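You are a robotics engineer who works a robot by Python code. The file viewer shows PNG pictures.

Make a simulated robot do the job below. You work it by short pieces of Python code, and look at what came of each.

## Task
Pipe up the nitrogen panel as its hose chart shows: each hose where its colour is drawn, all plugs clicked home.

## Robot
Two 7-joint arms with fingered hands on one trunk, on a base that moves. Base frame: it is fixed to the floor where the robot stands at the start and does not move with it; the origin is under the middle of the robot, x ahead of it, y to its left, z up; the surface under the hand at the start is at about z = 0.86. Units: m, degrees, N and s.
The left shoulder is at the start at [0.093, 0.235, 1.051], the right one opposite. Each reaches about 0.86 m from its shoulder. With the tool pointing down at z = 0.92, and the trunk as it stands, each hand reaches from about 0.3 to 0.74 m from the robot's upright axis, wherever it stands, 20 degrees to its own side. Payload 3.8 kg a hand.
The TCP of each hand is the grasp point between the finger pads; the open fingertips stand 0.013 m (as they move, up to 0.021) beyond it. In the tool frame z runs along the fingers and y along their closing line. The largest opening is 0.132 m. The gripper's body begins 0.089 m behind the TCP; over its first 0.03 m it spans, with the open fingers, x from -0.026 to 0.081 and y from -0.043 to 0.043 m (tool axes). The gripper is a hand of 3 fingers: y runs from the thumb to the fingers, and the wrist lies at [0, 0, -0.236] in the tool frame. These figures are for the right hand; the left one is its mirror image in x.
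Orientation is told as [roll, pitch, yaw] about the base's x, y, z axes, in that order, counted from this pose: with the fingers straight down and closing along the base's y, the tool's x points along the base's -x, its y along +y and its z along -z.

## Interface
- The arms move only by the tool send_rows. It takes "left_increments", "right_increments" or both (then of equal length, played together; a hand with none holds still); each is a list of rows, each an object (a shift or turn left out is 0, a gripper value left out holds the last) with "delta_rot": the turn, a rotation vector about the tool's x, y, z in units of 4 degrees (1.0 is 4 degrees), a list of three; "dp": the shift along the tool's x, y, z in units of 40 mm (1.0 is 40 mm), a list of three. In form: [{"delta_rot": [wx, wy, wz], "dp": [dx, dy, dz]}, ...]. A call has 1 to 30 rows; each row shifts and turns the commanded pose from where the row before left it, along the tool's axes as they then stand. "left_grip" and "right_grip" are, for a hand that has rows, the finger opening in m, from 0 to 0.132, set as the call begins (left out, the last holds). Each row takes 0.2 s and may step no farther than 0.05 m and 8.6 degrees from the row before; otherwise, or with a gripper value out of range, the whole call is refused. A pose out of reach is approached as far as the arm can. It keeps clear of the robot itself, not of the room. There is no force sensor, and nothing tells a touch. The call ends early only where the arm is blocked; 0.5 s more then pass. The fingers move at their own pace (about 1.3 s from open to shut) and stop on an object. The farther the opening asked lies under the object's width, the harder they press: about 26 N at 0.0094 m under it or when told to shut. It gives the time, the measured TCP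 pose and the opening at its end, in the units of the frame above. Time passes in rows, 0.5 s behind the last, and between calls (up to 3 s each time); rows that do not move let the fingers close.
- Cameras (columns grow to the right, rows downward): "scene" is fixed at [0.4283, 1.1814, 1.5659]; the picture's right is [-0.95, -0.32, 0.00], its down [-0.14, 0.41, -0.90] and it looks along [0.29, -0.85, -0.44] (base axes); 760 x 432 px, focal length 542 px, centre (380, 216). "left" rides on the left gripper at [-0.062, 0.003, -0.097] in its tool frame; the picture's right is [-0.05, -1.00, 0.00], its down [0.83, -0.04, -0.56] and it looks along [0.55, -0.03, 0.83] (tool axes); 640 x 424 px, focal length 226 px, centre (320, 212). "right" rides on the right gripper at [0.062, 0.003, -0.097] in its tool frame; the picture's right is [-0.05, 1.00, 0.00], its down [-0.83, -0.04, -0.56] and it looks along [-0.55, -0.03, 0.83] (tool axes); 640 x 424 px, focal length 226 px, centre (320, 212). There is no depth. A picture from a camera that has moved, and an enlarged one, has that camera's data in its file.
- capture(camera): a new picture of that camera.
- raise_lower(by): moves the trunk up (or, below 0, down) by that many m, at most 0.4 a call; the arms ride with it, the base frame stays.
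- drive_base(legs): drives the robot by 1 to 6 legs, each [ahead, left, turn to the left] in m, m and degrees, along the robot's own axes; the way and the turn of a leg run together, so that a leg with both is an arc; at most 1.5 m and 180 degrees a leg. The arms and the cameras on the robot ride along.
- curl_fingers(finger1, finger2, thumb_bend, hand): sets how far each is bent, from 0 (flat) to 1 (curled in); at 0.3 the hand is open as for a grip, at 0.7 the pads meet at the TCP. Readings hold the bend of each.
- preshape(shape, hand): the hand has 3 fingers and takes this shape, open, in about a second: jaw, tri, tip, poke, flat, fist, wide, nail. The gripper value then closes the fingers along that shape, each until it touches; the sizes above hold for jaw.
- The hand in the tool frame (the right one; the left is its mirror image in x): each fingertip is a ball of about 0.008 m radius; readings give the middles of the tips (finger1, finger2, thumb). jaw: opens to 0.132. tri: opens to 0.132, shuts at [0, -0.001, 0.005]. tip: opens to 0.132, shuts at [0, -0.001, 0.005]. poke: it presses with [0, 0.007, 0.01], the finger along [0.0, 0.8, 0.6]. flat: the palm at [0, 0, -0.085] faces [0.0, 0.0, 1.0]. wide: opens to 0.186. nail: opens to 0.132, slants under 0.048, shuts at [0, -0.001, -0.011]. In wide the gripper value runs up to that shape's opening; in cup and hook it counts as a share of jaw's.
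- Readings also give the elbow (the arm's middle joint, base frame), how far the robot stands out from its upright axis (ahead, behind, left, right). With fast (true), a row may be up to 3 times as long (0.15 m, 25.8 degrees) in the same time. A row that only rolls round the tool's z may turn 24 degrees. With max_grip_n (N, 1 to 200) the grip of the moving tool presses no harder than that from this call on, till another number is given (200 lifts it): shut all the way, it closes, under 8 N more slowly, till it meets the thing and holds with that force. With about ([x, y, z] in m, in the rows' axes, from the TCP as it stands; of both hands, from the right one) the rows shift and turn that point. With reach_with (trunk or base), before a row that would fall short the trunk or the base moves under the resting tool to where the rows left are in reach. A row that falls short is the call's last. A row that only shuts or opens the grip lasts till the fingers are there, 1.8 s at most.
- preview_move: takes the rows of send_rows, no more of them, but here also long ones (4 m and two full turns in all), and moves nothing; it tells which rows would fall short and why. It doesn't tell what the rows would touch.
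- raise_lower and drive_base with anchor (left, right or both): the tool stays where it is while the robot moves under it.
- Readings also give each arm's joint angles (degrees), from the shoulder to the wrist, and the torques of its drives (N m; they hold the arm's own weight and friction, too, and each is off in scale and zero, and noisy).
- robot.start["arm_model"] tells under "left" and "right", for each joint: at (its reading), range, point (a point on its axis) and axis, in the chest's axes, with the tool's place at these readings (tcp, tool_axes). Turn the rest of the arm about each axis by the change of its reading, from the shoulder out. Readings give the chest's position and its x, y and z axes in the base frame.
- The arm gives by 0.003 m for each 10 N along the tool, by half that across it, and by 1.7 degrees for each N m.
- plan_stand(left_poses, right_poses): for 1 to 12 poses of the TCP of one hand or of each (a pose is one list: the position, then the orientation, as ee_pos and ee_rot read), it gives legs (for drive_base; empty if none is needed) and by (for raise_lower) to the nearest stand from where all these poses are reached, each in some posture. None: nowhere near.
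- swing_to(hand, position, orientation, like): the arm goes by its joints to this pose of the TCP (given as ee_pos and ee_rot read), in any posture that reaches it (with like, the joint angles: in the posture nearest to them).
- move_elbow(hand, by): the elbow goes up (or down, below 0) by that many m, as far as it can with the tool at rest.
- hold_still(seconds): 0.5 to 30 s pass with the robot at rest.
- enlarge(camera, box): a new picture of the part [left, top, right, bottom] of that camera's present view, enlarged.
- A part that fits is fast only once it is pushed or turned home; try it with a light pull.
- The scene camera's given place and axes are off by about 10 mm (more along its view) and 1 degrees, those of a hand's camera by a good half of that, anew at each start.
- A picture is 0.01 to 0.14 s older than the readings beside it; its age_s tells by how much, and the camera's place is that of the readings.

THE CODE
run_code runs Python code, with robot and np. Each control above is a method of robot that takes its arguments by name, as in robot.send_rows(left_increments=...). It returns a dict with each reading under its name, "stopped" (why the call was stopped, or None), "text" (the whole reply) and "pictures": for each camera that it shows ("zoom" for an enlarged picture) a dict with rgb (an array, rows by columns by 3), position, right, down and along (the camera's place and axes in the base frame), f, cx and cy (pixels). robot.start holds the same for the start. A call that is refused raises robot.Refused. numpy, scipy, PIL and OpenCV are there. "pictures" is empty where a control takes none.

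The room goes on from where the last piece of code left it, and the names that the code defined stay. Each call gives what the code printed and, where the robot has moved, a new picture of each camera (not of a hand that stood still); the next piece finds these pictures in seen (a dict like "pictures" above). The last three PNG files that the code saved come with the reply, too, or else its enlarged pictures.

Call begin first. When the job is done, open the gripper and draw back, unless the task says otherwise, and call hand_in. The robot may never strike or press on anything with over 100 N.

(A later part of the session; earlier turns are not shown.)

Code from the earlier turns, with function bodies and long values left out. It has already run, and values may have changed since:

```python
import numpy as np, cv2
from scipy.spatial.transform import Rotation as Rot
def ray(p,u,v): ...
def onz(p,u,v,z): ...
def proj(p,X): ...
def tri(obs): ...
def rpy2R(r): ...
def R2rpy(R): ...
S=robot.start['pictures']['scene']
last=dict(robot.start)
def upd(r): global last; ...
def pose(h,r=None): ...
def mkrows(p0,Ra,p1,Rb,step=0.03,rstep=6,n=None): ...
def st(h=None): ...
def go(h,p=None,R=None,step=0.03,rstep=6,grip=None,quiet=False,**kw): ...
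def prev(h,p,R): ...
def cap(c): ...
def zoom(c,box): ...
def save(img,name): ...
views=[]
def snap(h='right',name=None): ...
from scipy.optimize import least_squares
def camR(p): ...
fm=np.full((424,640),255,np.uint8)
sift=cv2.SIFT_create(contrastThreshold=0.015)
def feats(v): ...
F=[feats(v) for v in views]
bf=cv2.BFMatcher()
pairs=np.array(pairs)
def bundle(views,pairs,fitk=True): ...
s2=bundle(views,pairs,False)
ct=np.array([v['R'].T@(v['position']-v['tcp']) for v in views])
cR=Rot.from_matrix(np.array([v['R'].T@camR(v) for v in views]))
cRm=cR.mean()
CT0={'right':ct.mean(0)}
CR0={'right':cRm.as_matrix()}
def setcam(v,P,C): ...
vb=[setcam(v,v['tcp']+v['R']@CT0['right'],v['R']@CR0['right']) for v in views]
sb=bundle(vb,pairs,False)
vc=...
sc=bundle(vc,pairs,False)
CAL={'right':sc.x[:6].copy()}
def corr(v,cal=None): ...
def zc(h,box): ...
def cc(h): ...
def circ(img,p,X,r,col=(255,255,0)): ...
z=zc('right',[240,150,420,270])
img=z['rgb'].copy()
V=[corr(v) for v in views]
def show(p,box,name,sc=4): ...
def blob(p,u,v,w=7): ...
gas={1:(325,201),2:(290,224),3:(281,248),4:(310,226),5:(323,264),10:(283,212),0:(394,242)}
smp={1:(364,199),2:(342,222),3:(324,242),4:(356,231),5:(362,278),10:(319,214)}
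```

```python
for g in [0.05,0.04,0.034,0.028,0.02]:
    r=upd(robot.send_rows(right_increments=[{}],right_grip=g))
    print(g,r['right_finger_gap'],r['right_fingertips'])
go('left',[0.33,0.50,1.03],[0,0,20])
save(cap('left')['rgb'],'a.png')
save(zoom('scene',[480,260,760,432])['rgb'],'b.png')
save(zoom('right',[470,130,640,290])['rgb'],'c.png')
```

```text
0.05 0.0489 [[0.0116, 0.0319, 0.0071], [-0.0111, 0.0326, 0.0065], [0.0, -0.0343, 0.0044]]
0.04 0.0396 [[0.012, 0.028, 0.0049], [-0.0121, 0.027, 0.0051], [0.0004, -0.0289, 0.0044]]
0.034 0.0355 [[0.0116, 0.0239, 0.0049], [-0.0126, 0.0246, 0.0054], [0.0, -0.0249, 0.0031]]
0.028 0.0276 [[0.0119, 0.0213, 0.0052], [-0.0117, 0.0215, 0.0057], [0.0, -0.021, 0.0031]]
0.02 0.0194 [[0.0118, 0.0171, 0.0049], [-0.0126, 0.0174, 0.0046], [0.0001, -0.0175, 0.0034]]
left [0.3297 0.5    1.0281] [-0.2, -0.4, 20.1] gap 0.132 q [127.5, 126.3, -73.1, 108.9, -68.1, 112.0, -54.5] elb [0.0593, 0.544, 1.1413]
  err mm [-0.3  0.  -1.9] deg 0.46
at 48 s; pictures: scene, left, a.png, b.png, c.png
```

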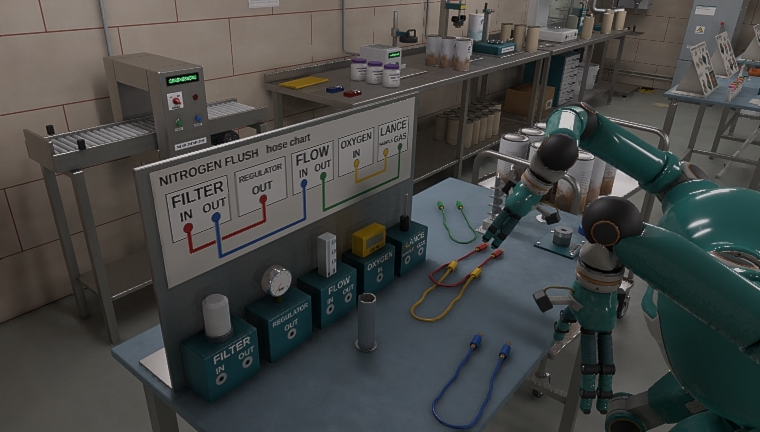

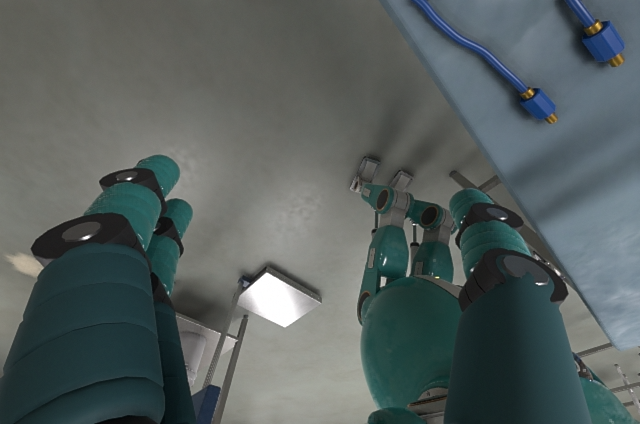

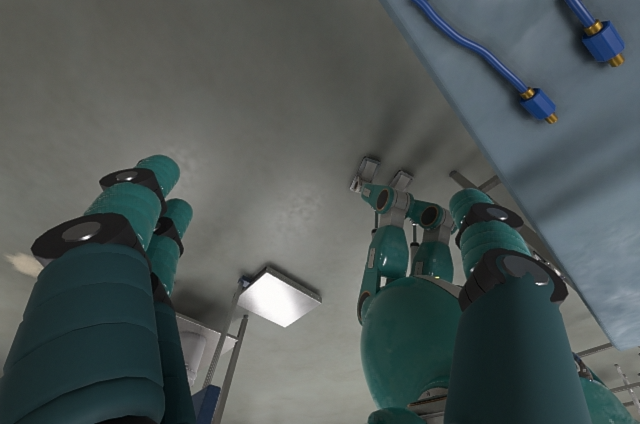

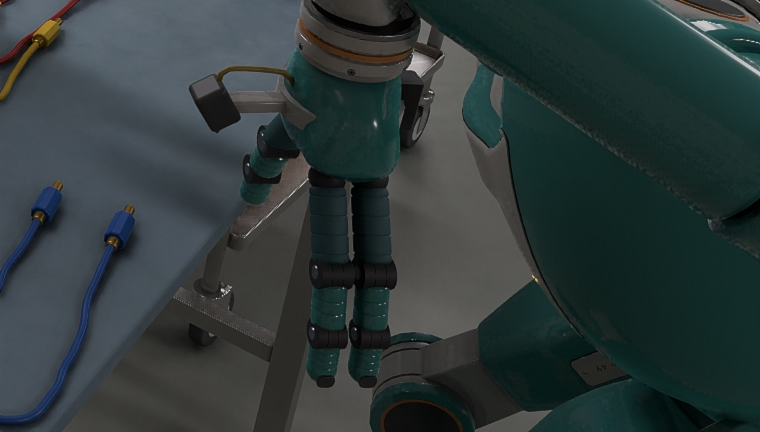

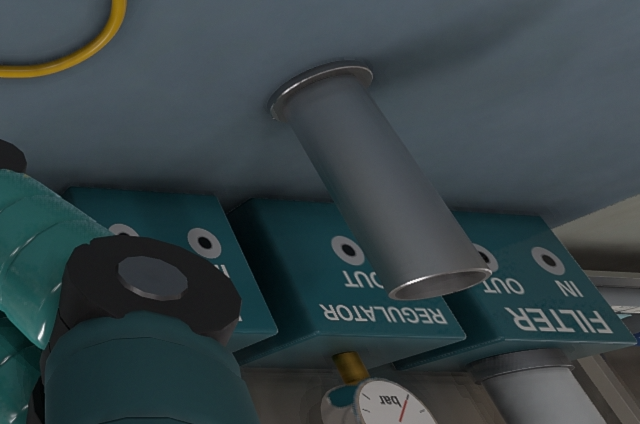

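```python
Lc=cap('left')
print('knee',tri([(S,632,420),(Lc,384,201)]))
print('foot',onz(Lc,372,158,0),onz(Lc,403,172,0),'leg',onz(Lc,455,174,0))
zt=zc('right',[470,130,640,290]);print(zt['f'],zt['cx'],zt['cy'])
ang=np.radians(21.3);N=np.array([np.cos(ang),-np.sin(ang),0]);T=np.array([np.sin(ang),np.cos(ang),0])
def nt(X): return np.array([X@N,X@T,X[2]])
print('table z', tri([(V[0],226-0,0)]) if 0 else '')
print('plate corner',tri([(V[0],190,91),(V[6],102,205),(V[7],223,269),(V[8],233,317)]))
for uv in [(272,112),(373,72)]: print('tube base',nt(onz(zt,*uv,0.86)))
c=(onz(zt,272,112,0.86)+onz(zt,373,72,0.86))/2;print(c,nt(c))
print('tube top',tri([(zt,440,283),(S,367,298)]))
for n,uv in dict(flowin=(204,243),reg=(347,250),fout=(482,258),fin=(548,260)).items(): print(n,nt(onz(zt,*uv,0.8983)))
print(nt(np.array([0.6792,0.0304,0.8984])),nt(np.array([0.6994,0.0826,0.8982])))
```

```text
knee (array([0.2287, 0.3301, 0.7751]), [array([-6.4,  1.9]), array([-1. ,  6.5])])
foot [0.1176 0.1128 0.    ] [ 0.1151 -0.0796  0.    ] leg [ 0.2149 -0.3446  0.    ]
598.6 -208.0 217.3
table z 
plate corner (array([ 0.4237, -0.1718,  0.898 ]), [array([-3.9, 19.3]), array([-15.2,  25.8]), array([ -2.7, -15.3]), array([-13., -21.])])
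tube base [0.5367 0.5918 0.86  ]
tube base [0.5019 0.6183 0.86  ]
[0.7036 0.3751 0.86  ] [0.5193 0.605  0.86  ]
tube top (array([0.7195, 0.3818, 0.9726]), [array([-5.2, 13.9]), array([1.4, 3.3])])
flowin [0.6191 0.6012 0.8983]
reg [0.6173 0.7072 0.8983]
fout [0.6172 0.8171 0.8983]
fin [0.6146 0.87   0.8983]
[0.6218 0.275  0.8984] [0.6216 0.331  0.8982]
at 48 s; pictures: 069_zoom.png
```

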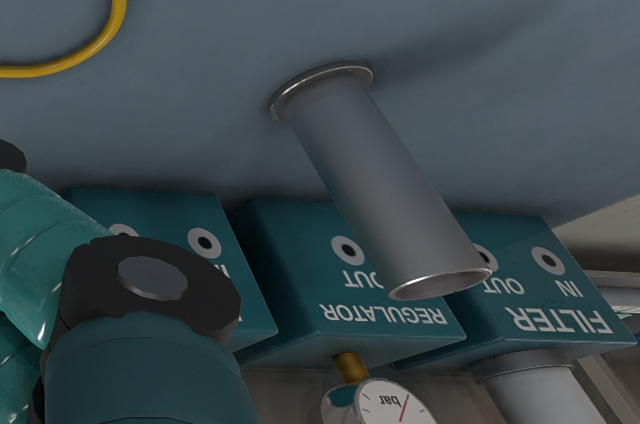

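```python
go('right',[0.48,-0.05,1.06],[0,-15,0],grip=0.07)
go('left',[0.36,0.46,1.06],[0,0,0])
d=T*0.55
r=upd(robot.drive_base(legs=[[float(d[0]),float(d[1]),0],[0,0,-21.2]]))
print(r['text'])
```

```text
right [ 0.4793 -0.0486  1.0586] [-0.1, -15.1, 0.3] gap 0.0688 q [143.4, 54.9, -73.7, 102.3, 105.8, -97.7, -9.8] elb [0.3585, -0.3323, 1.2212]
  err mm [-0.7  1.4 -1.4] deg 0.31
left [0.3607 0.4591 1.0582] [0.1, 0.0, -0.2] gap 0.132 q [116.2, 117.3, -56.5, 105.4, -64.2, 115.2, -66.4] elb [0.1071, 0.5424, 1.1563]
  err mm [ 0.7 -0.9 -1.8] deg 0.22
time: 56.5
left_ee_pos: [0.6985, 0.8113, 1.0587]
left_ee_rot: [-0.1, 0.1, -21.3]
left_finger_gap: 0.132
left_shape: jaw
left_bend: [0.3, 0.3, 0.3]
left_fingertips: [[-0.0119, 0.0736, 0.0049], [0.0118, 0.0742, 0.0054], [-0.0002, -0.0746, 0.0046]]
left_joint angles: [116.3, 117.2, -56.5, 105.3, -64.2, 115.3, -66.3]
left_joint torques: [2.25, 3.1, 6.99, -2.16, 0.07, -0.02, -0.01]
left_elbow: [0.4944, 0.9798, 1.1573]
right_ee_pos: [0.6278, 0.2966, 1.0588]
right_ee_rot: [0.0, -15.2, -20.9]
right_finger_gap: 0.0688
right_shape: jaw
right_bend: [0.49, 0.49, 0.49]
right_fingertips: [[0.0124, 0.0423, 0.0051], [-0.0123, 0.0431, 0.0047], [-0.0001, -0.0436, 0.004]]
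right_joint angles: [143.2, 54.9, -73.8, 102.3, 105.7, -97.6, -9.7]
right_joint torques: [15.19, 2.57, 6.5, -2.91, -0.13, -0.02, -0.02]
right_elbow: [0.4118, 0.075, 1.2204]
trunk travel left (down, up): [-0.351, 0.131]
robot x, y, heading: [0.1968, 0.5148, -21.1]
stands out: [0.503, 0.28, 0.612, 0.392]
chest position: [0.2405, 0.4963, 1.0494]
chest axes: [[0.8157, -0.3153, -0.4849], [0.3608, 0.9327, 0.0004], [0.4521, -0.1752, 0.8746]]
at 57 s; pictures: scene, right, left
```

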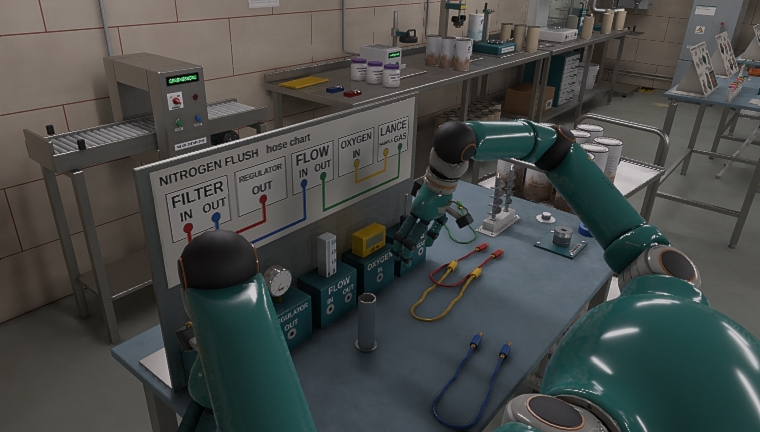

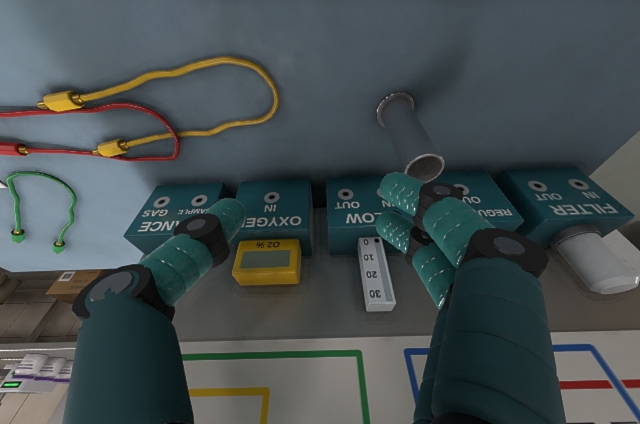

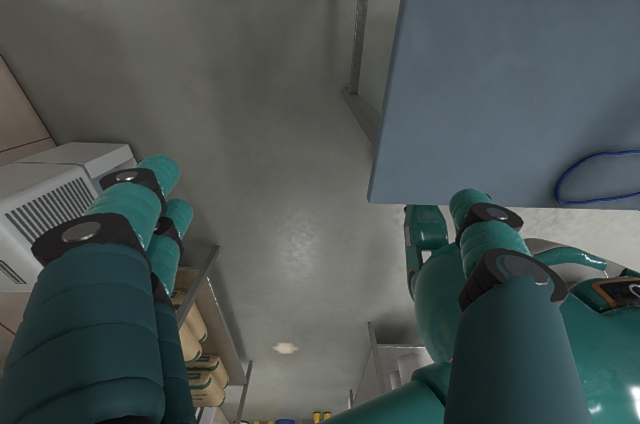

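```python
def W(n,t,z): return N*n+T*t+np.array([0,0,z])
YAW0=-21.3
def O(yaw=0,tilt=0,roll=0): return rpy2R([roll,-tilt,YAW0+yaw])
def gp(n,t,z,yaw=0,tilt=0,h='right',roll=0,**k):
    k.setdefault('quiet',True)
    r=go(h,W(n,t,z),O(yaw,tilt,roll),**k);p,R=pose(h)
    print(h,'nt',nt(p),'rot',np.round(R2rpy(R)-[0,0,YAW0],1),'gap',last[h+'_finger_gap'],'q',last[h+'_joint angles'])
    return r
VV=[]
for a in [(0.45,0.50,1.0,10,20),(0.43,0.60,1.02,0,20),(0.50,0.48,1.05,25,10)]:
    gp(*a,grip=0.132);upd(robot.hold_still(seconds=0.5));VV.append(cc('right'))
for i,v in enumerate(VV): save(v['rgb'],f'v{i}.png')
```

```text
right nt [0.4493 0.4993 0.9978] rot [ -0.2 -20.1   9.9] gap 0.1301 q [137.2, 59.6, -73.2, 120.0, 97.9, -89.8, -7.8]
right nt [0.429  0.6015 1.0216] rot [  0. -20.  -0.] gap 0.1296 q [145.3, 39.6, -74.9, 105.4, 100.3, -93.9, 8.2]
right nt [0.4998 0.4795 1.0506] rot [  0.2 -10.1  25.1] gap 0.1296 q [136.3, 58.1, -69.5, 97.1, 107.5, -98.1, -42.3]
at 62 s; pictures: scene, right, v0.png, v1.png, v2.png
```

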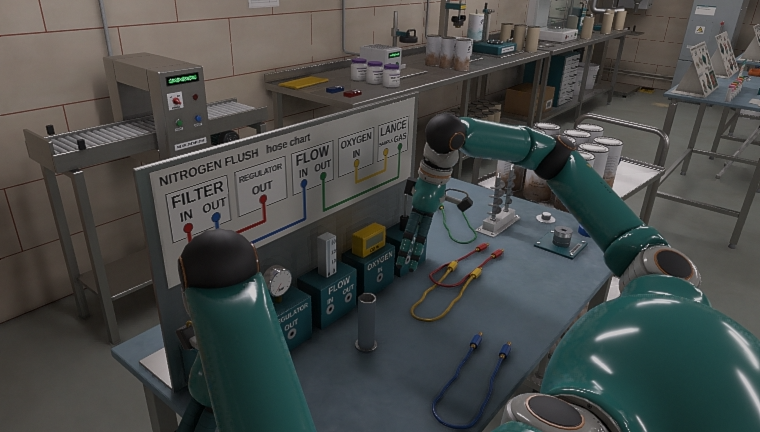

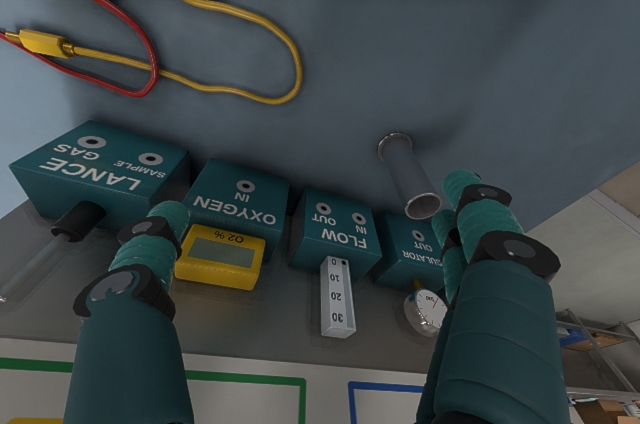

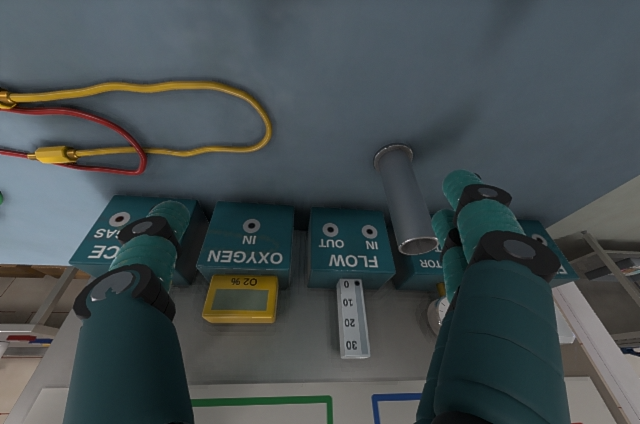

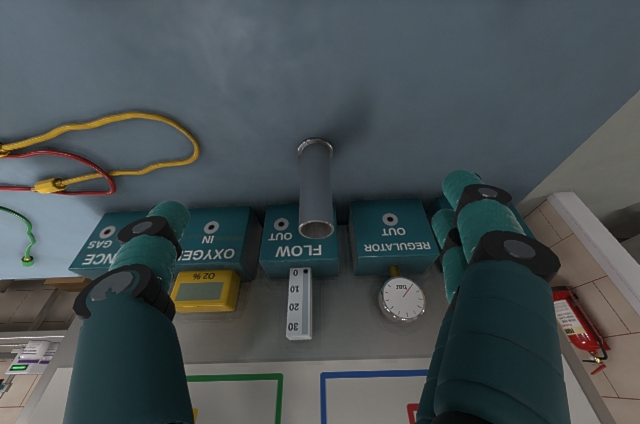

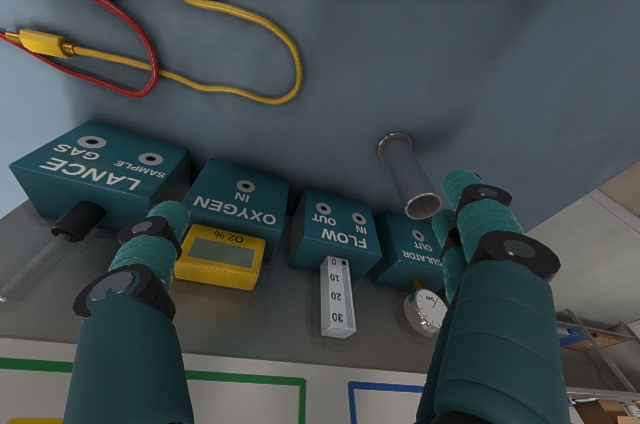

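```python
def tr(obs,b=0):
    o=[(p,*(blob(p,u,v,b) if b else (u,v))) for p,u,v in obs];X,e=tri(o);print(nt(X),np.round(e,1).tolist());return X
a,b,c=VV
print('oxy');tr([(a,252,226),(b,212,227),(c,245,186)],5)
print('flow out');tr([(a,330,229),(b,282,224),(c,324,209)],5)
print('flow in');tr([(a,370,231),(c,359,218)],5)
print('reg');tr([(b,390,219),(c,419,235)],4)
print('gas');tr([(a,120,218),(b,108,232),(c,92,142)],4)
print('tube top');Xt=tr([(a,418.5,245.5),(b,316.5,229.5),(c,423.5,206)])
print('tube base');tr([(a,393,157),(b,315,148),(c,394.5,147)])
print('oxy corner');tr([(a,218,201.5),(c,210,158)]);tr([(a,293,206),(b,250,206),(c,290,181)])
print('oxy top');tr([(a,289,274),(b,235,270)])
print('meter top');tr([(a,274,324),(b,227,311),(c,251,290)])
print('flowm top');tr([(a,370,355),(b,311,337),(c,355,333)])
print('dia',34/225.9*(Xt-b['position'])@b['along'])
```

```text
oxy
[0.6218 0.4353 0.897 ] [[0.1, -0.1], [0.2, 0.4], [-0.1, -0.4]]
flow out
[0.6201 0.5428 0.8973] [[0.2, 0.0], [0.1, 0.3], [-0.3, -0.4]]
flow in
[0.6198 0.5993 0.8973] [[0.4, 0.2], [-0.4, -0.3]]
reg
[0.6174 0.7061 0.898 ] [[0.2, 0.4], [-0.2, -0.4]]
gas
[0.6241 0.2712 0.8969] [[-0.1, -0.3], [0.3, 0.4], [-0.1, -0.3]]
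tube top
[0.5187 0.6002 0.9716] [[0.8, 0.0], [-0.0, 0.3], [-0.6, -0.3]]
tube base
[0.5172 0.6007 0.8561] [[0.3, -1.0], [0.8, 2.1], [-0.3, -1.3]]
oxy corner
[0.6292 0.3793 0.8545] [[-0.3, -0.1], [0.3, 0.2]]
[0.6193 0.4893 0.8609] [[0.7, -0.1], [0.1, 0.5], [-0.6, -0.6]]
oxy top
[0.6123 0.4893 0.968 ] [[-0.3, 1.9], [0.2, -1.7]]
meter top
[0.6575 0.4733 1.0116] [[-2.0, 0.7], [1.5, 1.4], [1.0, -2.6]]
flowm top
[0.648  0.5867 1.0449] [[0.4, 1.7], [0.5, -0.1], [-0.9, -1.7]]
dia 0.03235604218167991
at 62 s; pictures: none, as the robot has not moved
```

```python
TUBE0=np.array([0.5185,0.6003]);
gp(0.5185,0.6003,1.03,0,0,grip=0.07)
gp(0.5185,0.6003,1.00,0,0)
save(cap('right')['rgb'],'a.png')
```

```text
right nt [0.5185 0.5977 1.0282] rot [-0.4  0.2 -0.3] gap 0.0738 q [139.8, 31.9, -75.5, 66.8, 109.6, -102.5, -21.4]
right nt [0.5197 0.6021 1.0011] rot [ 0.1 -0.3  0.3] gap 0.0681 q [138.4, 32.3, -77.4, 69.9, 109.2, -98.8, -20.6]
at 64 s; pictures: scene, right, a.png
```

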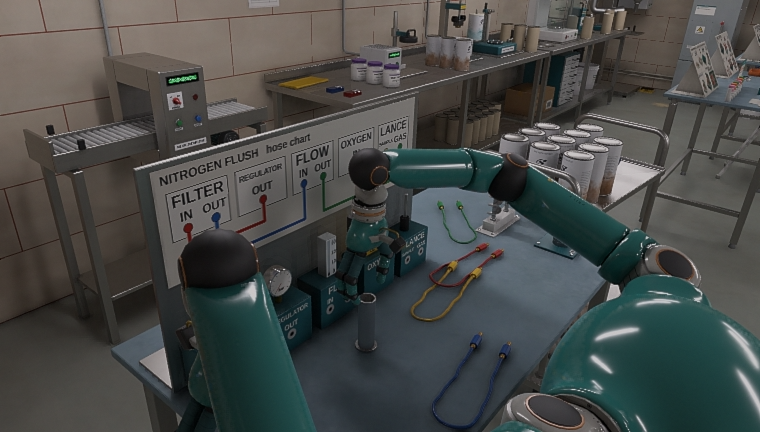

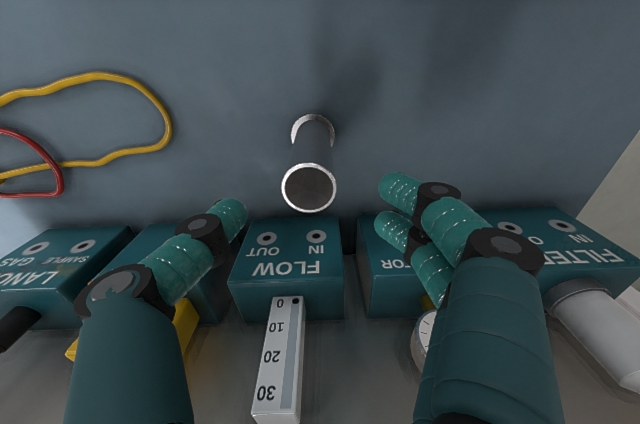

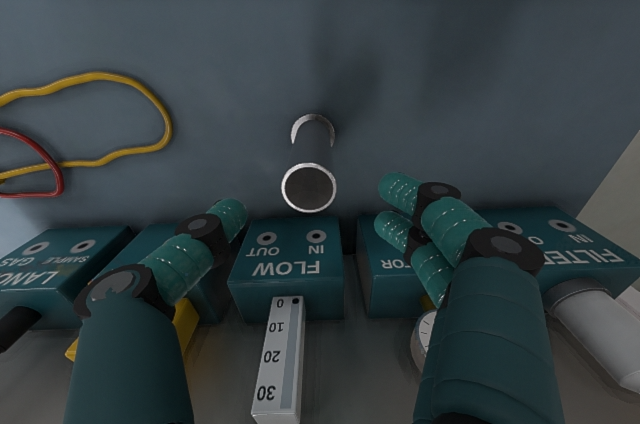

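```python
CMD={}
def sync(h=None):
    upd(robot.hold_still(seconds=0.6))
    for k in ([h] if h else ['left','right']): CMD[k]=pose(k)
def go(h,p=None,R=None,step=0.03,rstep=6,grip=None,quiet=False,settle=1,**kw):
    p0,Ra=CMD[h]
    p=p0 if p is None else np.array(p,float)
    R=Ra if R is None else (np.array(R) if np.shape(R)==(3,3) else rpy2R(R))
    rows=mkrows(p0,Ra,p,R,step,rstep)+[{}]*settle
    for i in range(0,len(rows),30):
        a={h+'_increments':rows[i:i+30]}
        if grip is not None: a[h+'_grip']=grip
        r=upd(robot.send_rows(**a,**kw))
        if r['stopped']: break
    CMD[h]=(p,R)
    p1,R1=pose(h)
    e=(p1-p)*1000;de=np.degrees(Rot.from_matrix(R1@R.T).as_rotvec())
    if r['stopped'] or np.linalg.norm(e)>8:
        print('OFF',nt(e),r['text'][:300]);CMD[h]=(p1,R1)
        raise RuntimeError('move fell short')
    if not quiet: print('  err mm',np.round(nt(e),1),'deg',np.round(nt(de),1),'gap',last[h+'_finger_gap'])
    return r
def gp(n,t,z,yaw=0,tilt=0,h='right',roll=0,**k):
    r=go(h,W(n,t,z),O(yaw,tilt,roll),**k);p,R=pose(h)
    print(h,'nt',nt(p),'rot',np.round(R2rpy(R)-[0,0,YAW0],1),'q',last[h+'_joint angles'])
    return r
def grip(g,h='right',n=None,rows=1):
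    a={h+'_increments':[{}]*rows,h+'_grip':g}
    if n: a['max_grip_n']=n
    r=upd(robot.send_rows(**a));print('gap',r[h+'_finger_gap'],r[h+'_fingertips'],r[h+'_bend']);return r
sync()
p=cc('right');print(nt(onz(p,308.5,188,0.9716)))
gp(0.5185,0.6000,0.945,0,0,step=0.015)
grip(0.0,n=10,rows=3)
gp(0.5185,0.6000,0.957,0,0,step=0.004)
zoom('scene',[320,240,420,365]);
```

```text
[0.5178 0.5997 0.9716]
  err mm [-1.   0.8  1.1] deg [ 0.1 -0.2  0.1] gap 0.0702
right nt [0.5175 0.6008 0.9461] rot [ 0.1 -0.2  0.1] q [133.1, 33.0, -78.4, 75.8, 105.5, -94.0, -17.6]
gap 0.0256 [[0.0121, 0.0175, 0.0045], [-0.0118, 0.018, 0.0047], [0.0004, -0.0255, 0.0046]] [0.64, 0.64, 0.6]
  err mm [0.5 0.6 2.5] deg [ 0.2 -0.3  0.3] gap 0.0256
right nt [0.519  0.6006 0.9595] rot [ 0.2 -0.3  0.3] q [134.0, 33.0, -77.6, 74.7, 106.1, -95.3, -18.3]
at 69 s; pictures: scene, right, 093_zoom.png
```

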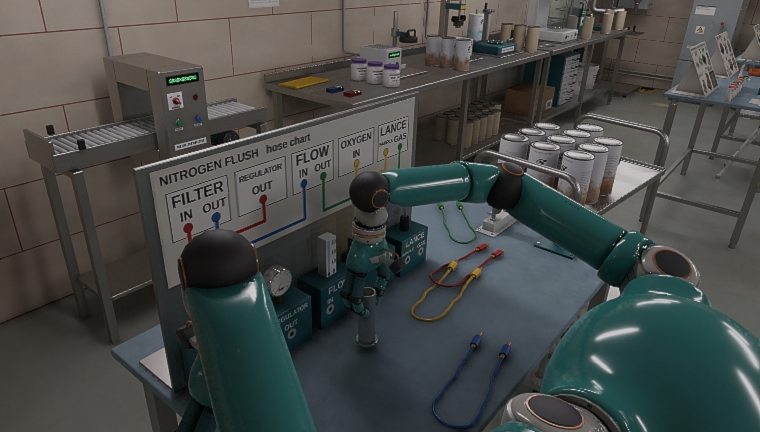

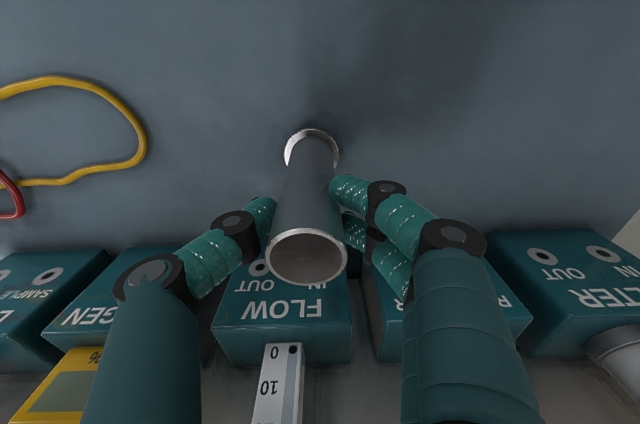

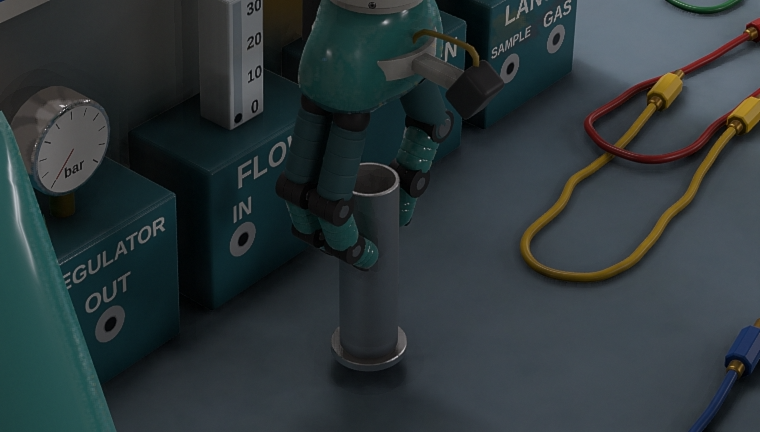

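```python
gp(0.5185,0.6000,0.99,0,0,step=0.012)
prev('right',W(0.36,0.25,0.99),O(0,0))
gp(0.43,0.42,0.99,0,0,step=0.02)
gp(0.36,0.25,0.98,0,0,step=0.02)
gp(0.36,0.25,0.952,0,0,step=0.01)
zoom('scene',[470,230,600,360]);
```

```text
err mm [0.5 0.6 0.1] deg [ 0.2 -0.1 -0.2] gap 0.0256
right nt [0.519  0.6006 0.9901] rot [ 0.2 -0.1 -0.2] q [137.8, 33.0, -77.5, 71.5, 108.9, -98.0, -19.5]
every row is in reach
right fingertips at the last pose, as now bent (base frame): [[0.422, 0.121, 0.987], [0.444, 0.113, 0.987], [0.418, 0.077, 0.988]]
  err mm [ 0.8  0.1 -0.1] deg [-0.1  0.2 -0.1] gap 0.0256
right nt [0.4308 0.4201 0.9899] rot [-0.1  0.2 -0.1] q [131.0, 68.4, -71.7, 113.2, 114.2, -97.7, -13.1]
  err mm [-0.6 -0.4  1.9] deg [-0.1  0.2 -0.1] gap 0.0256
right nt [0.3594 0.2496 0.9819] rot [-0.1  0.2 -0.1] q [124.2, 104.5, -67.7, 129.3, 118.4, -99.3, -33.3]
  err mm [ 1.9 -0.6 -0.8] deg [-0.1  0.1 -0.1] gap 0.0256
right nt [0.3619 0.2494 0.9512] rot [-0.1  0.1 -0.1] q [120.6, 105.1, -69.3, 131.8, 115.0, -94.8, -33.4]
at 77 s; pictures: scene, right, 100_zoom.png
```

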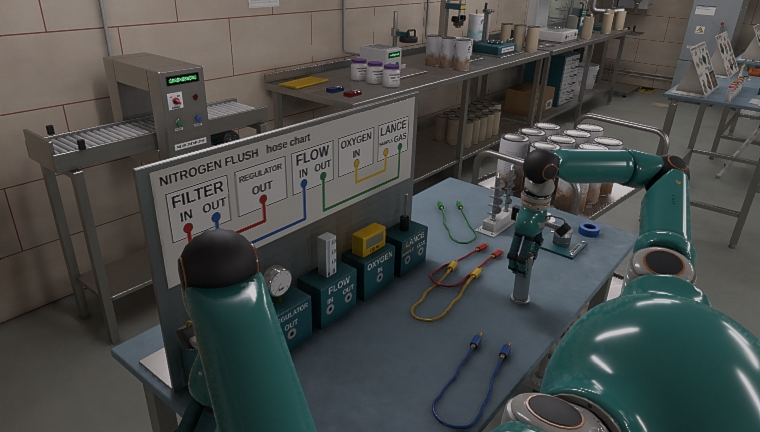

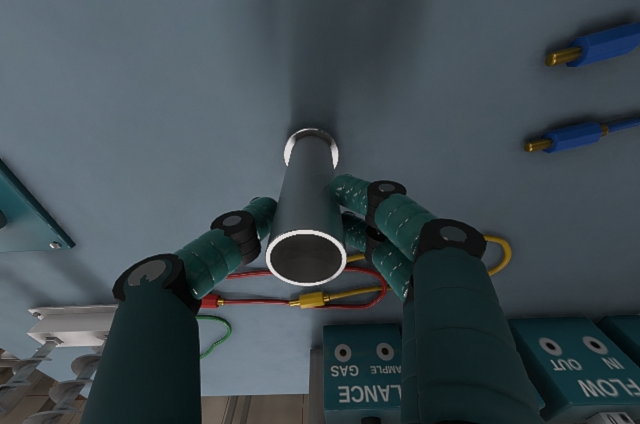

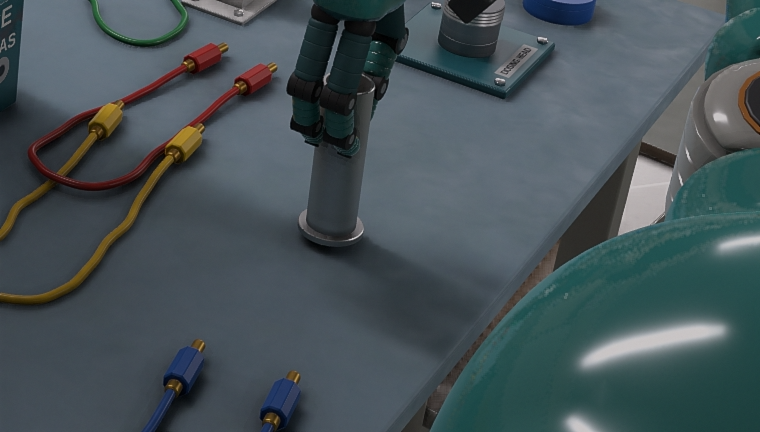

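```python
gp(0.36,0.25,0.9445,0,0,step=0.003)
grip(0.07,n=200,rows=3)
gp(0.36,0.25,1.01,0,0,step=0.015)
p=cc('right');save(p['rgb'],'a.png')
gp(0.50,0.15,1.01,-40,5)
gp(0.551,0.105,0.95,-88,6,grip=0.036)
upd(robot.hold_still(seconds=0.5))
A1=zc('right',[250,110,400,210])
```

```text
err mm [-1.2 -0.1  1.1] deg [-0.1  0.1 -0.1] gap 0.0257
right nt [0.3588 0.2499 0.9456] rot [-0.1  0.1 -0.1] q [119.8, 105.4, -69.5, 132.7, 114.4, -93.9, -33.3]
gap 0.0704 [[0.012, 0.043, 0.0053], [-0.0122, 0.0434, 0.0052], [0.0, -0.0441, 0.0037]] [0.49, 0.49, 0.49]
  err mm [ 0.8 -1.   1.6] deg [ 0.   0.1 -0.1] gap 0.0704
right nt [0.3608 0.249  1.0116] rot [ 0.   0.1 -0.1] q [125.2, 102.9, -63.4, 125.8, 121.2, -104.2, -32.6]
  err mm [0.7 0.5 1. ] deg [ 0.3  0.3 -0.2] gap 0.0704
right nt [0.5007 0.1505 1.011 ] rot [  0.   -4.6 -40.2] q [124.4, 94.9, -72.8, 94.6, 103.1, -104.8, -19.9]
  err mm [ 1.6 -0.8 -0.5] deg [0.1 0.2 0.1] gap 0.0354
right nt [0.5526 0.1042 0.9495] rot [ -0.2  -5.9 -87.9] q [119.9, 88.0, -79.3, 79.6, 97.4, -99.7, 16.8]
at 85 s; pictures: scene, right, a.png
```

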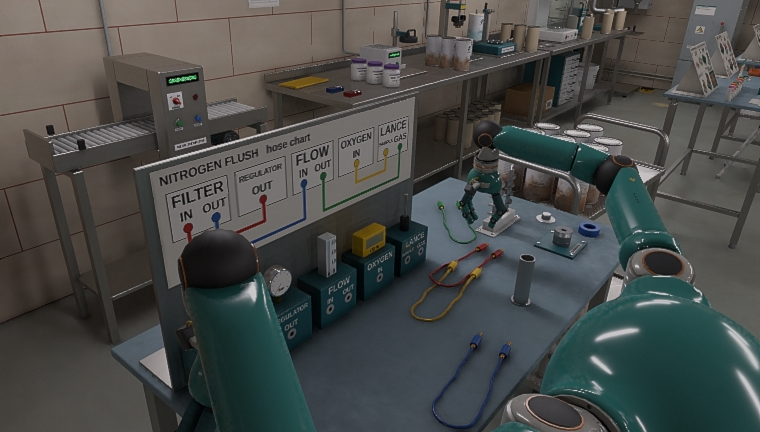

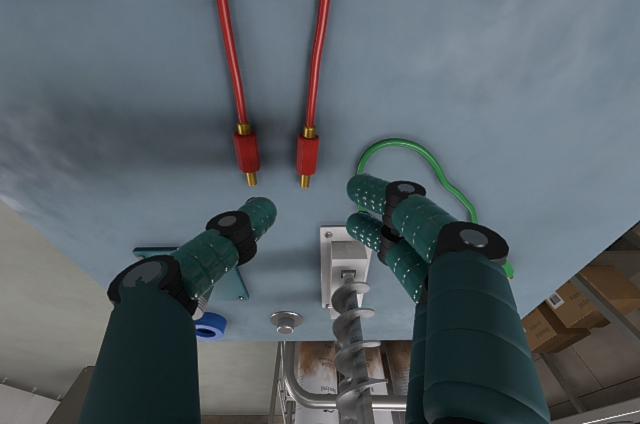

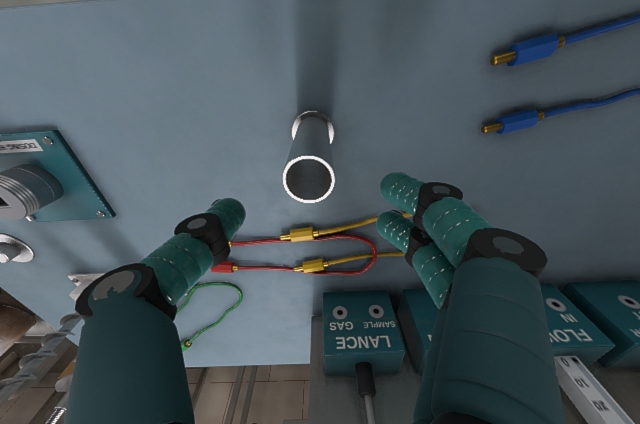

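```python
def zat(h,X,half=0.04,minw=107):
    p=cc(h);u=proj(p,X);d=(X-p['position'])@p['along'];w=max(minw,2*half/d*p['f']*640/424);hh=w*424/640
    l=np.clip(u[0]-w/2,0,640-w);t=np.clip(u[1]-hh/2,0,424-hh)
    return zc(h,[round(l),round(t),round(l+w),round(t+hh)])
P2=W(0.551,0.098,0.867)
A1=zat('right',P2);save(A1['rgb'],'a.png')
gp(0.551,0.045,0.925,-88,0);upd(robot.hold_still(seconds=0.5))
A2=zat('right',P2);save(A2['rgb'],'b.png')
gp(0.565,0.098,0.925,0,10);upd(robot.hold_still(seconds=0.5))
A3=zat('right',P2,0.03);save(A3['rgb'],'c.png')
```

```text
err mm [-0.  -1.4 -2.1] deg [-0.1  0.2 -0.1] gap 0.0354
right nt [0.551  0.0436 0.9229] rot [ -0.2  -0.1 -88.1] q [113.9, 90.1, -78.4, 68.5, 101.2, -95.8, 3.2]
  err mm [ 0.5 -1.3  0.3] deg [-0.2 -0.1  0.1] gap 0.0354
right nt [0.5655 0.0967 0.9253] rot [ -0.2 -10.1   0.1] q [113.6, 94.8, -77.0, 85.7, 99.7, -84.7, -72.1]
at 91 s; pictures: scene, right, a.png, b.png, c.png
```

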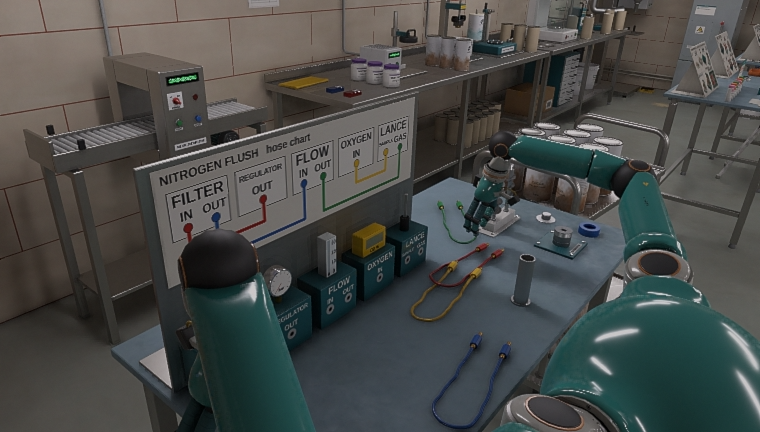

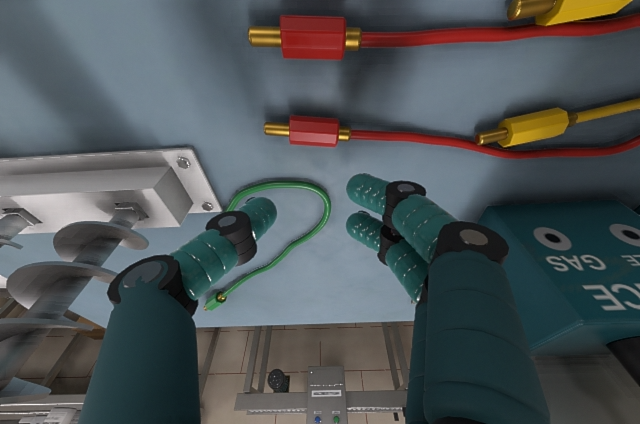

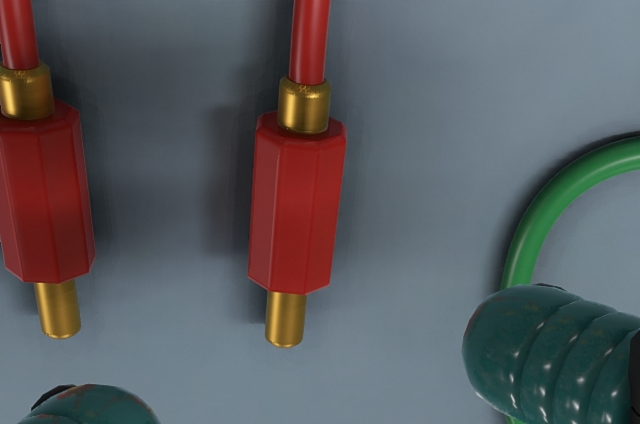

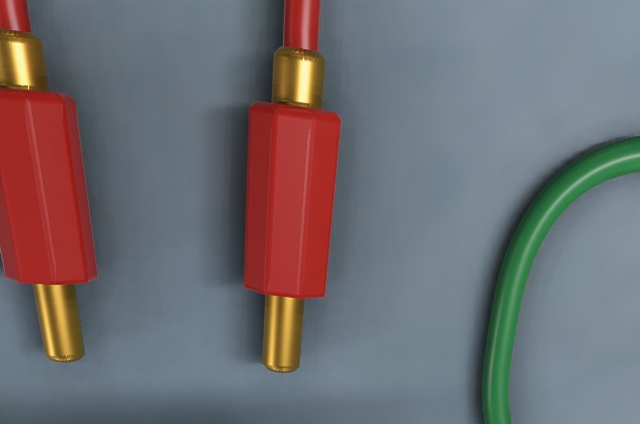

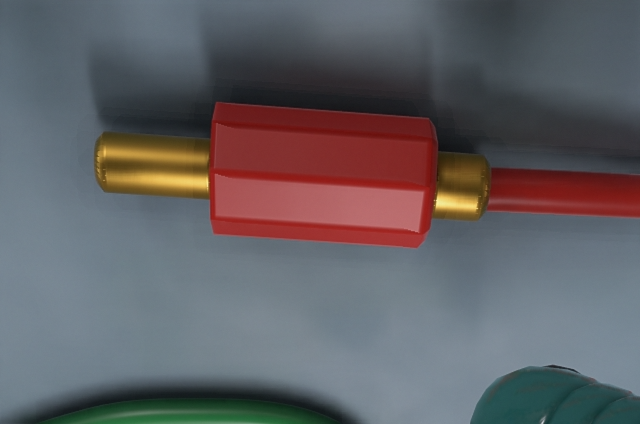

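```python
tip=tr([(A1,284,338),(A2,281,367),(A3,96,161)])
bf_=tr([(A2,285,292),(A3,211,168)])
br=tr([(A1,302,130),(A2,296,108),(A3,433,183)])
fr=tr([(A1,305,83),(A2,299,53),(A3,490,187)])
ax=(tip-fr)/np.linalg.norm(tip-fr);print(nt(ax),[(x-fr)@ax for x in (br,bf_,tip)])
for X,w in [(tip,38),(bf_,82),(br,91),(fr,52)]: print(w/A2['f']*(X-A2['position'])@A2['along'])
print('pin',61/A3['f']*(tip-A3['position'])@A3['along'],'hose',43/A3['f']*(fr-A3['position'])@A3['along'])
B=zc('right',[490,190,640,290])
```

```text
[0.5423 0.0686 0.8658] [[-1.8, 2.0], [3.0, 2.2], [5.6, -3.0]]
[0.5436 0.084  0.8677] [[0.1, 1.6], [2.1, -0.4]]
[0.5476 0.114  0.8672] [[-3.3, -0.7], [2.7, 0.4], [-0.5, 1.0]]
[0.5486 0.1219 0.8669] [[-2.8, 0.6], [3.0, -1.8], [-1.1, -0.4]]
[-0.1169 -0.9929 -0.0217] [np.float64(0.007943018013620138), np.float64(0.03825205792930946), np.float64(0.05374575466712246)]
0.008138407270806019
0.01633777961457628
0.015952991930386125
0.008800955288000763
pin 0.008399696032857786 hose 0.0060085153610927615
at 91 s; pictures: 122_zoom.png
```

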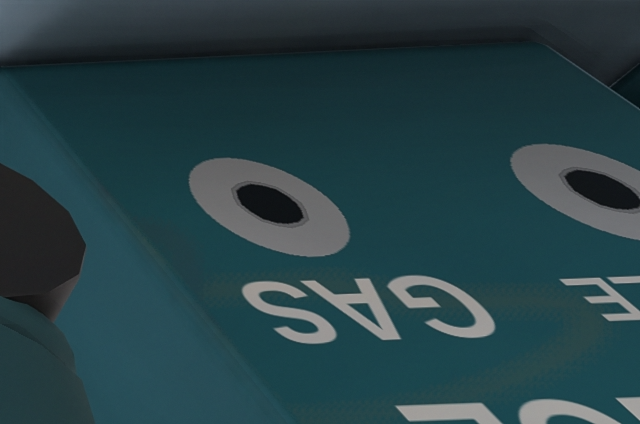

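```python
def Rplug(ax,tilt):
    yaw=np.degrees(np.arctan2(ax[1],ax[0]));return rpy2R([0,-tilt,yaw])
def grasp_pose(front,ax,zM=0.8685,tilt=6,back=0.022):
    a=np.array([ax[0],ax[1],0]);a/=np.linalg.norm(a);R=Rplug(a,tilt)
    M=front-back*a;M[2]=zM
    return M-R@[0,0,0.005],R
front=(bf_+(br+0.030*ax))/2
pg,Rg=grasp_pose(front,ax);print(nt(pg),R2rpy(Rg)-[0,0,YAW0])
go('right',pg+[0,0,0.05],Rg,grip=0.03)
go('right',pg+[0,0,0.012],Rg,step=0.012)
go('right',pg,Rg,step=0.004,settle=2)
G0=zc('right',[235,150,385,250]);save(G0['rgb'],'a.png')
save(zoom('scene',[440,215,530,275])['rgb'],'b.png')
print(last['right_joint torques'])
```

```text
[0.5465 0.1065 0.8735] [  0.      -6.     -96.7153]
  err mm [0.8 0.  1. ] deg [-0.  -0.1 -0.2] gap 0.031
  err mm [0.8 0.6 1.1] deg [ 0.1 -0.1 -0.1] gap 0.031
  err mm [ 1.1 -0.8  1.8] deg [ 0.3 -0.3 -0.3] gap 0.031
[12.03, 3.97, 6.58, -0.23, 0.24, -0.06, -0.01]
at 97 s; pictures: scene, right, a.png, b.png
```

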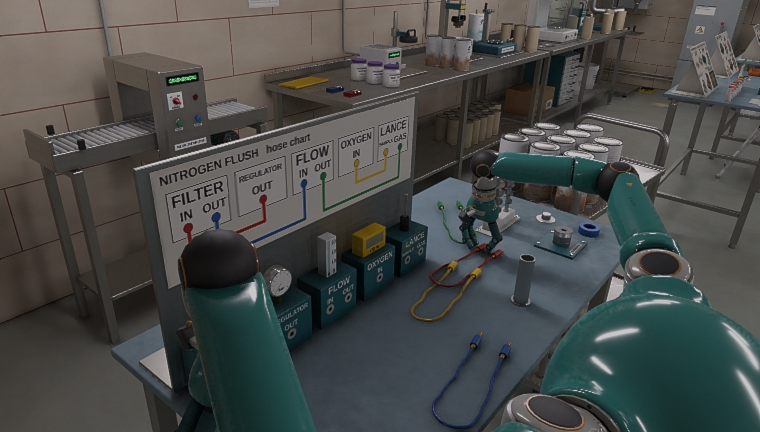

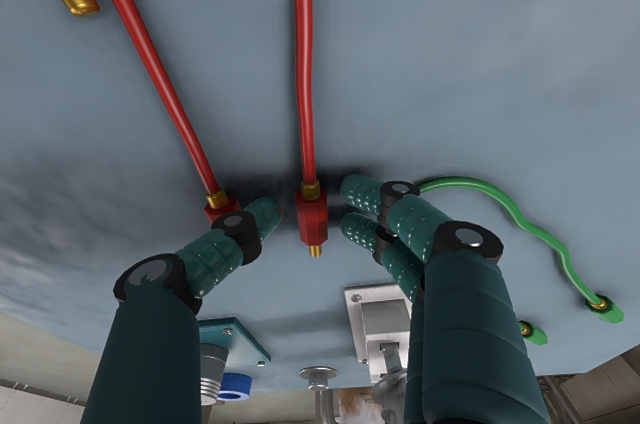

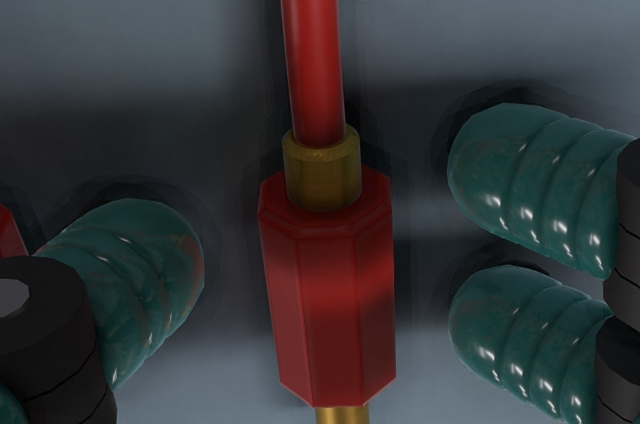

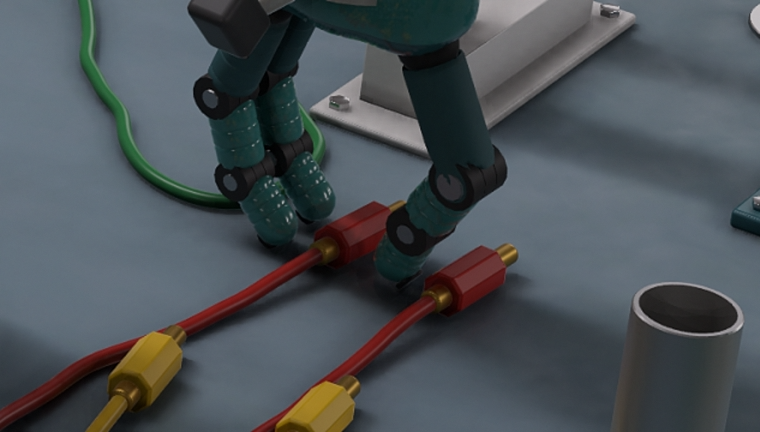

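```python
from scipy.spatial import ConvexHull
from scipy.ndimage import map_coordinates,gaussian_filter,gaussian_filter1d
DIM=dict(w=0.008,L=0.030,bv=0.0007,pr=0.004,pl=0.016,pb=0.001,fr=0.0045,fl=0.008)
def ring(x,r,n,ph=0):
    a=np.arange(n)*2*np.pi/n+ph;return np.c_[np.full(n,x),r*np.cos(a),r*np.sin(a)]
def parts(D):
    k=1/np.cos(np.pi/8);ph=np.pi/8
    body=np.vstack([ring(0,(D['w']-D['bv'])*k,8,ph),ring(-D['bv'],D['w']*k,8,ph),ring(-D['L']+D['bv'],D['w']*k,8,ph),ring(-D['L'],(D['w']-D['bv'])*k,8,ph)])
    pin=np.vstack([ring(0,D['pr'],32),ring(D['pl']-D['pb'],D['pr'],32),ring(D['pl']-0.3*D['pb'],D['pr']-0.3*D['pb'],32),ring(D['pl'],D['pr']-D['pb'],32)])
    fer=np.vstack([ring(-D['L'],D['fr'],32),ring(-D['L']-D['fl']+D['pb'],D['fr'],32),ring(-D['L']-D['fl'],D['fr']-D['pb'],32)])
    hose=np.vstack([ring(-D['L']-D['fl'],0.0036,16),ring(-D['L']-D['fl']-0.02,0.005,16)])
    return [body,pin,fer,hose]
def projN(p,X):
    q=X-p['position'];z=q@p['along'];return np.c_[p['cx']+p['f']*(q@p['right'])/z,p['cy']+p['f']*(q@p['down'])/z]
def chroma(img,col):
    I=gaussian_filter(img.astype(float),(1,1,0));r,g,b=I[...,0],I[...,1],I[...,2];s=r+g+b+25
    return {'red':(r-(g+b)/2)/s,'yellow':((r+g)/2-b)/s,'brass':((r+g)/2-b)/s,'green':(g-b+0.0*r)/s,'blue':(b-g)/s}[col]
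def frame(a):
    a=a/np.linalg.norm(a);y=np.cross([0,0,1.],a);y/=np.linalg.norm(y);return np.column_stack([a,y,np.cross(a,y)])
def edges(p,F,Rp,D,ch,srch):
    P=[projN(p,F+m@Rp.T) for m in parts(D)];H=[ConvexHull(q).vertices for q in P];out=[]
    polys=[q[h].astype(np.float32) for q,h in zip(P,H)]
    for k in range(3):
        h=H[k];q=P[k];c=q[h].mean(0)
        for i in range(len(h)):
            i0,i1=h[i],h[(i+1)%len(h)];d=q[i1]-q[i0];ln=np.linalg.norm(d)
            if ln<1.5: continue
            nr=np.array([d[1],-d[0]])/ln
            if nr@(q[i0]-c)<0: nr=-nr
            m=max(1,int(ln/5))
            for s in (np.arange(m)+0.5)/m:
                u=q[i0]+s*d
                if any(cv2.pointPolygonTest(polys[j],(float(u[0]),float(u[1])),True)>-3 for j in range(4) if j!=k): continue
                ts=np.arange(-srch,srch+0.1,0.5);pts=u+ts[:,None]*nr-0.5
                if pts.min()<1 or pts[:,0].max()>p['rgb'].shape[1]-2 or pts[:,1].max()>p['rgb'].shape[0]-2: continue
                pr=map_coordinates(ch[0 if k==0 else 1],[pts[:,1],pts[:,0]],order=1);g=-gaussian_filter1d(pr,2,order=1,mode='nearest')
                j=g.argmax()
                if g[j]<0.006 or j in(0,len(g)-1): continue
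                t=ts[j]+0.25*(g[j-1]-g[j+1])/(g[j-1]-2*g[j]+g[j+1]-1e-12)
                out.append((k,i0,i1,s,*(u+t*nr),*nr))
    return np.array(out),polys
def fitplug(ps,F,Rp,col,D=None,fitD=(),its=(25,15,8,5,4),name=None,free=0,zprior=None):
    D=dict(D or DIM);chs=[(chroma(p['rgb'],col),chroma(p['rgb'],'brass')) for p in ps];F=np.array(F);Rp=np.array(Rp)
    off=np.zeros((len(ps),2))
    for sr in its:
        E=[]
        for p,ch,o in zip(ps,chs,off):
            q=dict(p);q['cx']+=o[0];q['cy']+=o[1];E.append(edges(q,F,Rp,D,ch,sr)[0])
        def un(x):
            D2=dict(D)
            for i,k in enumerate(fitD): D2[k]=D[k]+x[6+i]*1e-3
            return F+x[:3]*1e-3,Rp@Rot.from_rotvec(np.radians(x[3:6])).as_matrix(),D2,(off+x[6+len(fitD):].reshape(-1,2) if free else off)
        def res(x):
            F2,R2,D2,o2=un(x);M=parts(D2);rs=[]
            for p,e,o in zip(ps,E,o2):
                if len(e)==0: continue
                for k in range(3):
                    ek=e[e[:,0]==k]
                    if len(ek)==0: continue
                    q=projN(p,F2+M[k]@R2.T)+o;u=q[ek[:,1].astype(int)]*(1-ek[:,3:4])+q[ek[:,2].astype(int)]*ek[:,3:4]
                    rs.append(((u-ek[:,4:6])*ek[:,6:8]).sum(1))
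            r=np.concatenate(rs);c=max(1,sr/5);r=np.sign(r)*c*np.sqrt(np.log1p((r/c)**2))
            pri=[x[:3]*0.05,x[3:6]*0.05,x[6:6+len(fitD)]*0.5]
            if free: pri.append(o2.ravel()/free)
            if zprior is not None: pri.append([((F2-0.015*R2[:,0])[2]-zprior)*1e3*5,np.degrees(R2[2,0])*3])
            return np.r_[r,np.concatenate(pri)]
        s=least_squares(res,np.zeros(6+len(fitD)+(2*len(ps) if free else 0)));F,Rp,D,off=un(s.x)
    ne=sum(len(e) for e in E);rms=np.median(np.abs(s.fun[:ne]))
    if name:
        ims=[]
        for p,e,ch,o in zip(ps,E,chs,off):
            im=p['rgb'].copy();q=dict(p);q['cx']+=o[0];q['cy']+=o[1]
            for pl in edges(q,F,Rp,D,ch,3)[1][:3]: cv2.polylines(im,[np.round((pl-0.5)*8).astype(np.int32)],True,(255,255,255),1,cv2.LINE_AA,3)
            for x in e: cv2.circle(im,(int(x[4]),int(x[5])),1,(0,255,255),-1)
            ims.append(im)
        if len(ims)>2:
            ims+=[ims[0]*0]*(len(ims)%2);save(np.vstack([np.hstack(ims[i:i+2]) for i in range(0,len(ims),2)]),name)
        else: save(np.hstack(ims),name)
    return dict(F=F,R=Rp,D=D,n=ne,med=rms,off=off)
def desc(f):
    a=f['R'][:,0];return f"front {nt(f['F'])} yaw {np.degrees(np.arctan2(a@T,a@N)):.2f} pitch(up) {np.degrees(np.arcsin(a[2])):.2f} roll {np.degrees(np.arcsin(f['R'][2,1])):.1f} n {f['n']} med {f['med']:.2f}"
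G1=zc('right',[240,170,390,270])
f=fitplug([A1,A2,A3,G1],front,frame(ax),'red',fitD=('w','L','bv','pr','pl','pb','fr','fl'),name='a.png',free=2)
print(desc(f),{k:round(v*1000,2) for k,v in f['D'].items()},f['off'])
for p in (A1,A2,A3,G1): print(desc(fitplug([p],f['F'],f['R'],'red',D=f['D'])))
```

```text
front [0.5443 0.0844 0.8661] yaw -97.03 pitch(up) -0.16 roll 0.4 n 594 med 0.31 {'w': np.float64(7.95), 'L': np.float64(29.98), 'bv': np.float64(0.56), 'pr': np.float64(3.83), 'pl': np.float64(15.77), 'pb': np.float64(1.35), 'fr': np.float64(4.34), 'fl': np.float64(8.46)} [[ 0.7669 -0.0234]
 [-4.3365 -0.1676]
 [-4.2536  1.8861]
 [-2.8701 -1.2208]]
front [0.5446 0.0852 0.8675] yaw -97.05 pitch(up) -1.60 roll 0.3 n 128 med 0.19
front [0.5435 0.0843 0.8659] yaw -97.07 pitch(up) 0.48 roll 0.8 n 145 med 0.09
front [0.5446 0.0837 0.866 ] yaw -97.71 pitch(up) 1.26 roll -0.4 n 177 med 0.22
front [0.5439 0.0844 0.8658] yaw -97.19 pitch(up) -0.08 roll 0.1 n 142 med 0.45
at 97 s; pictures: a.png
```

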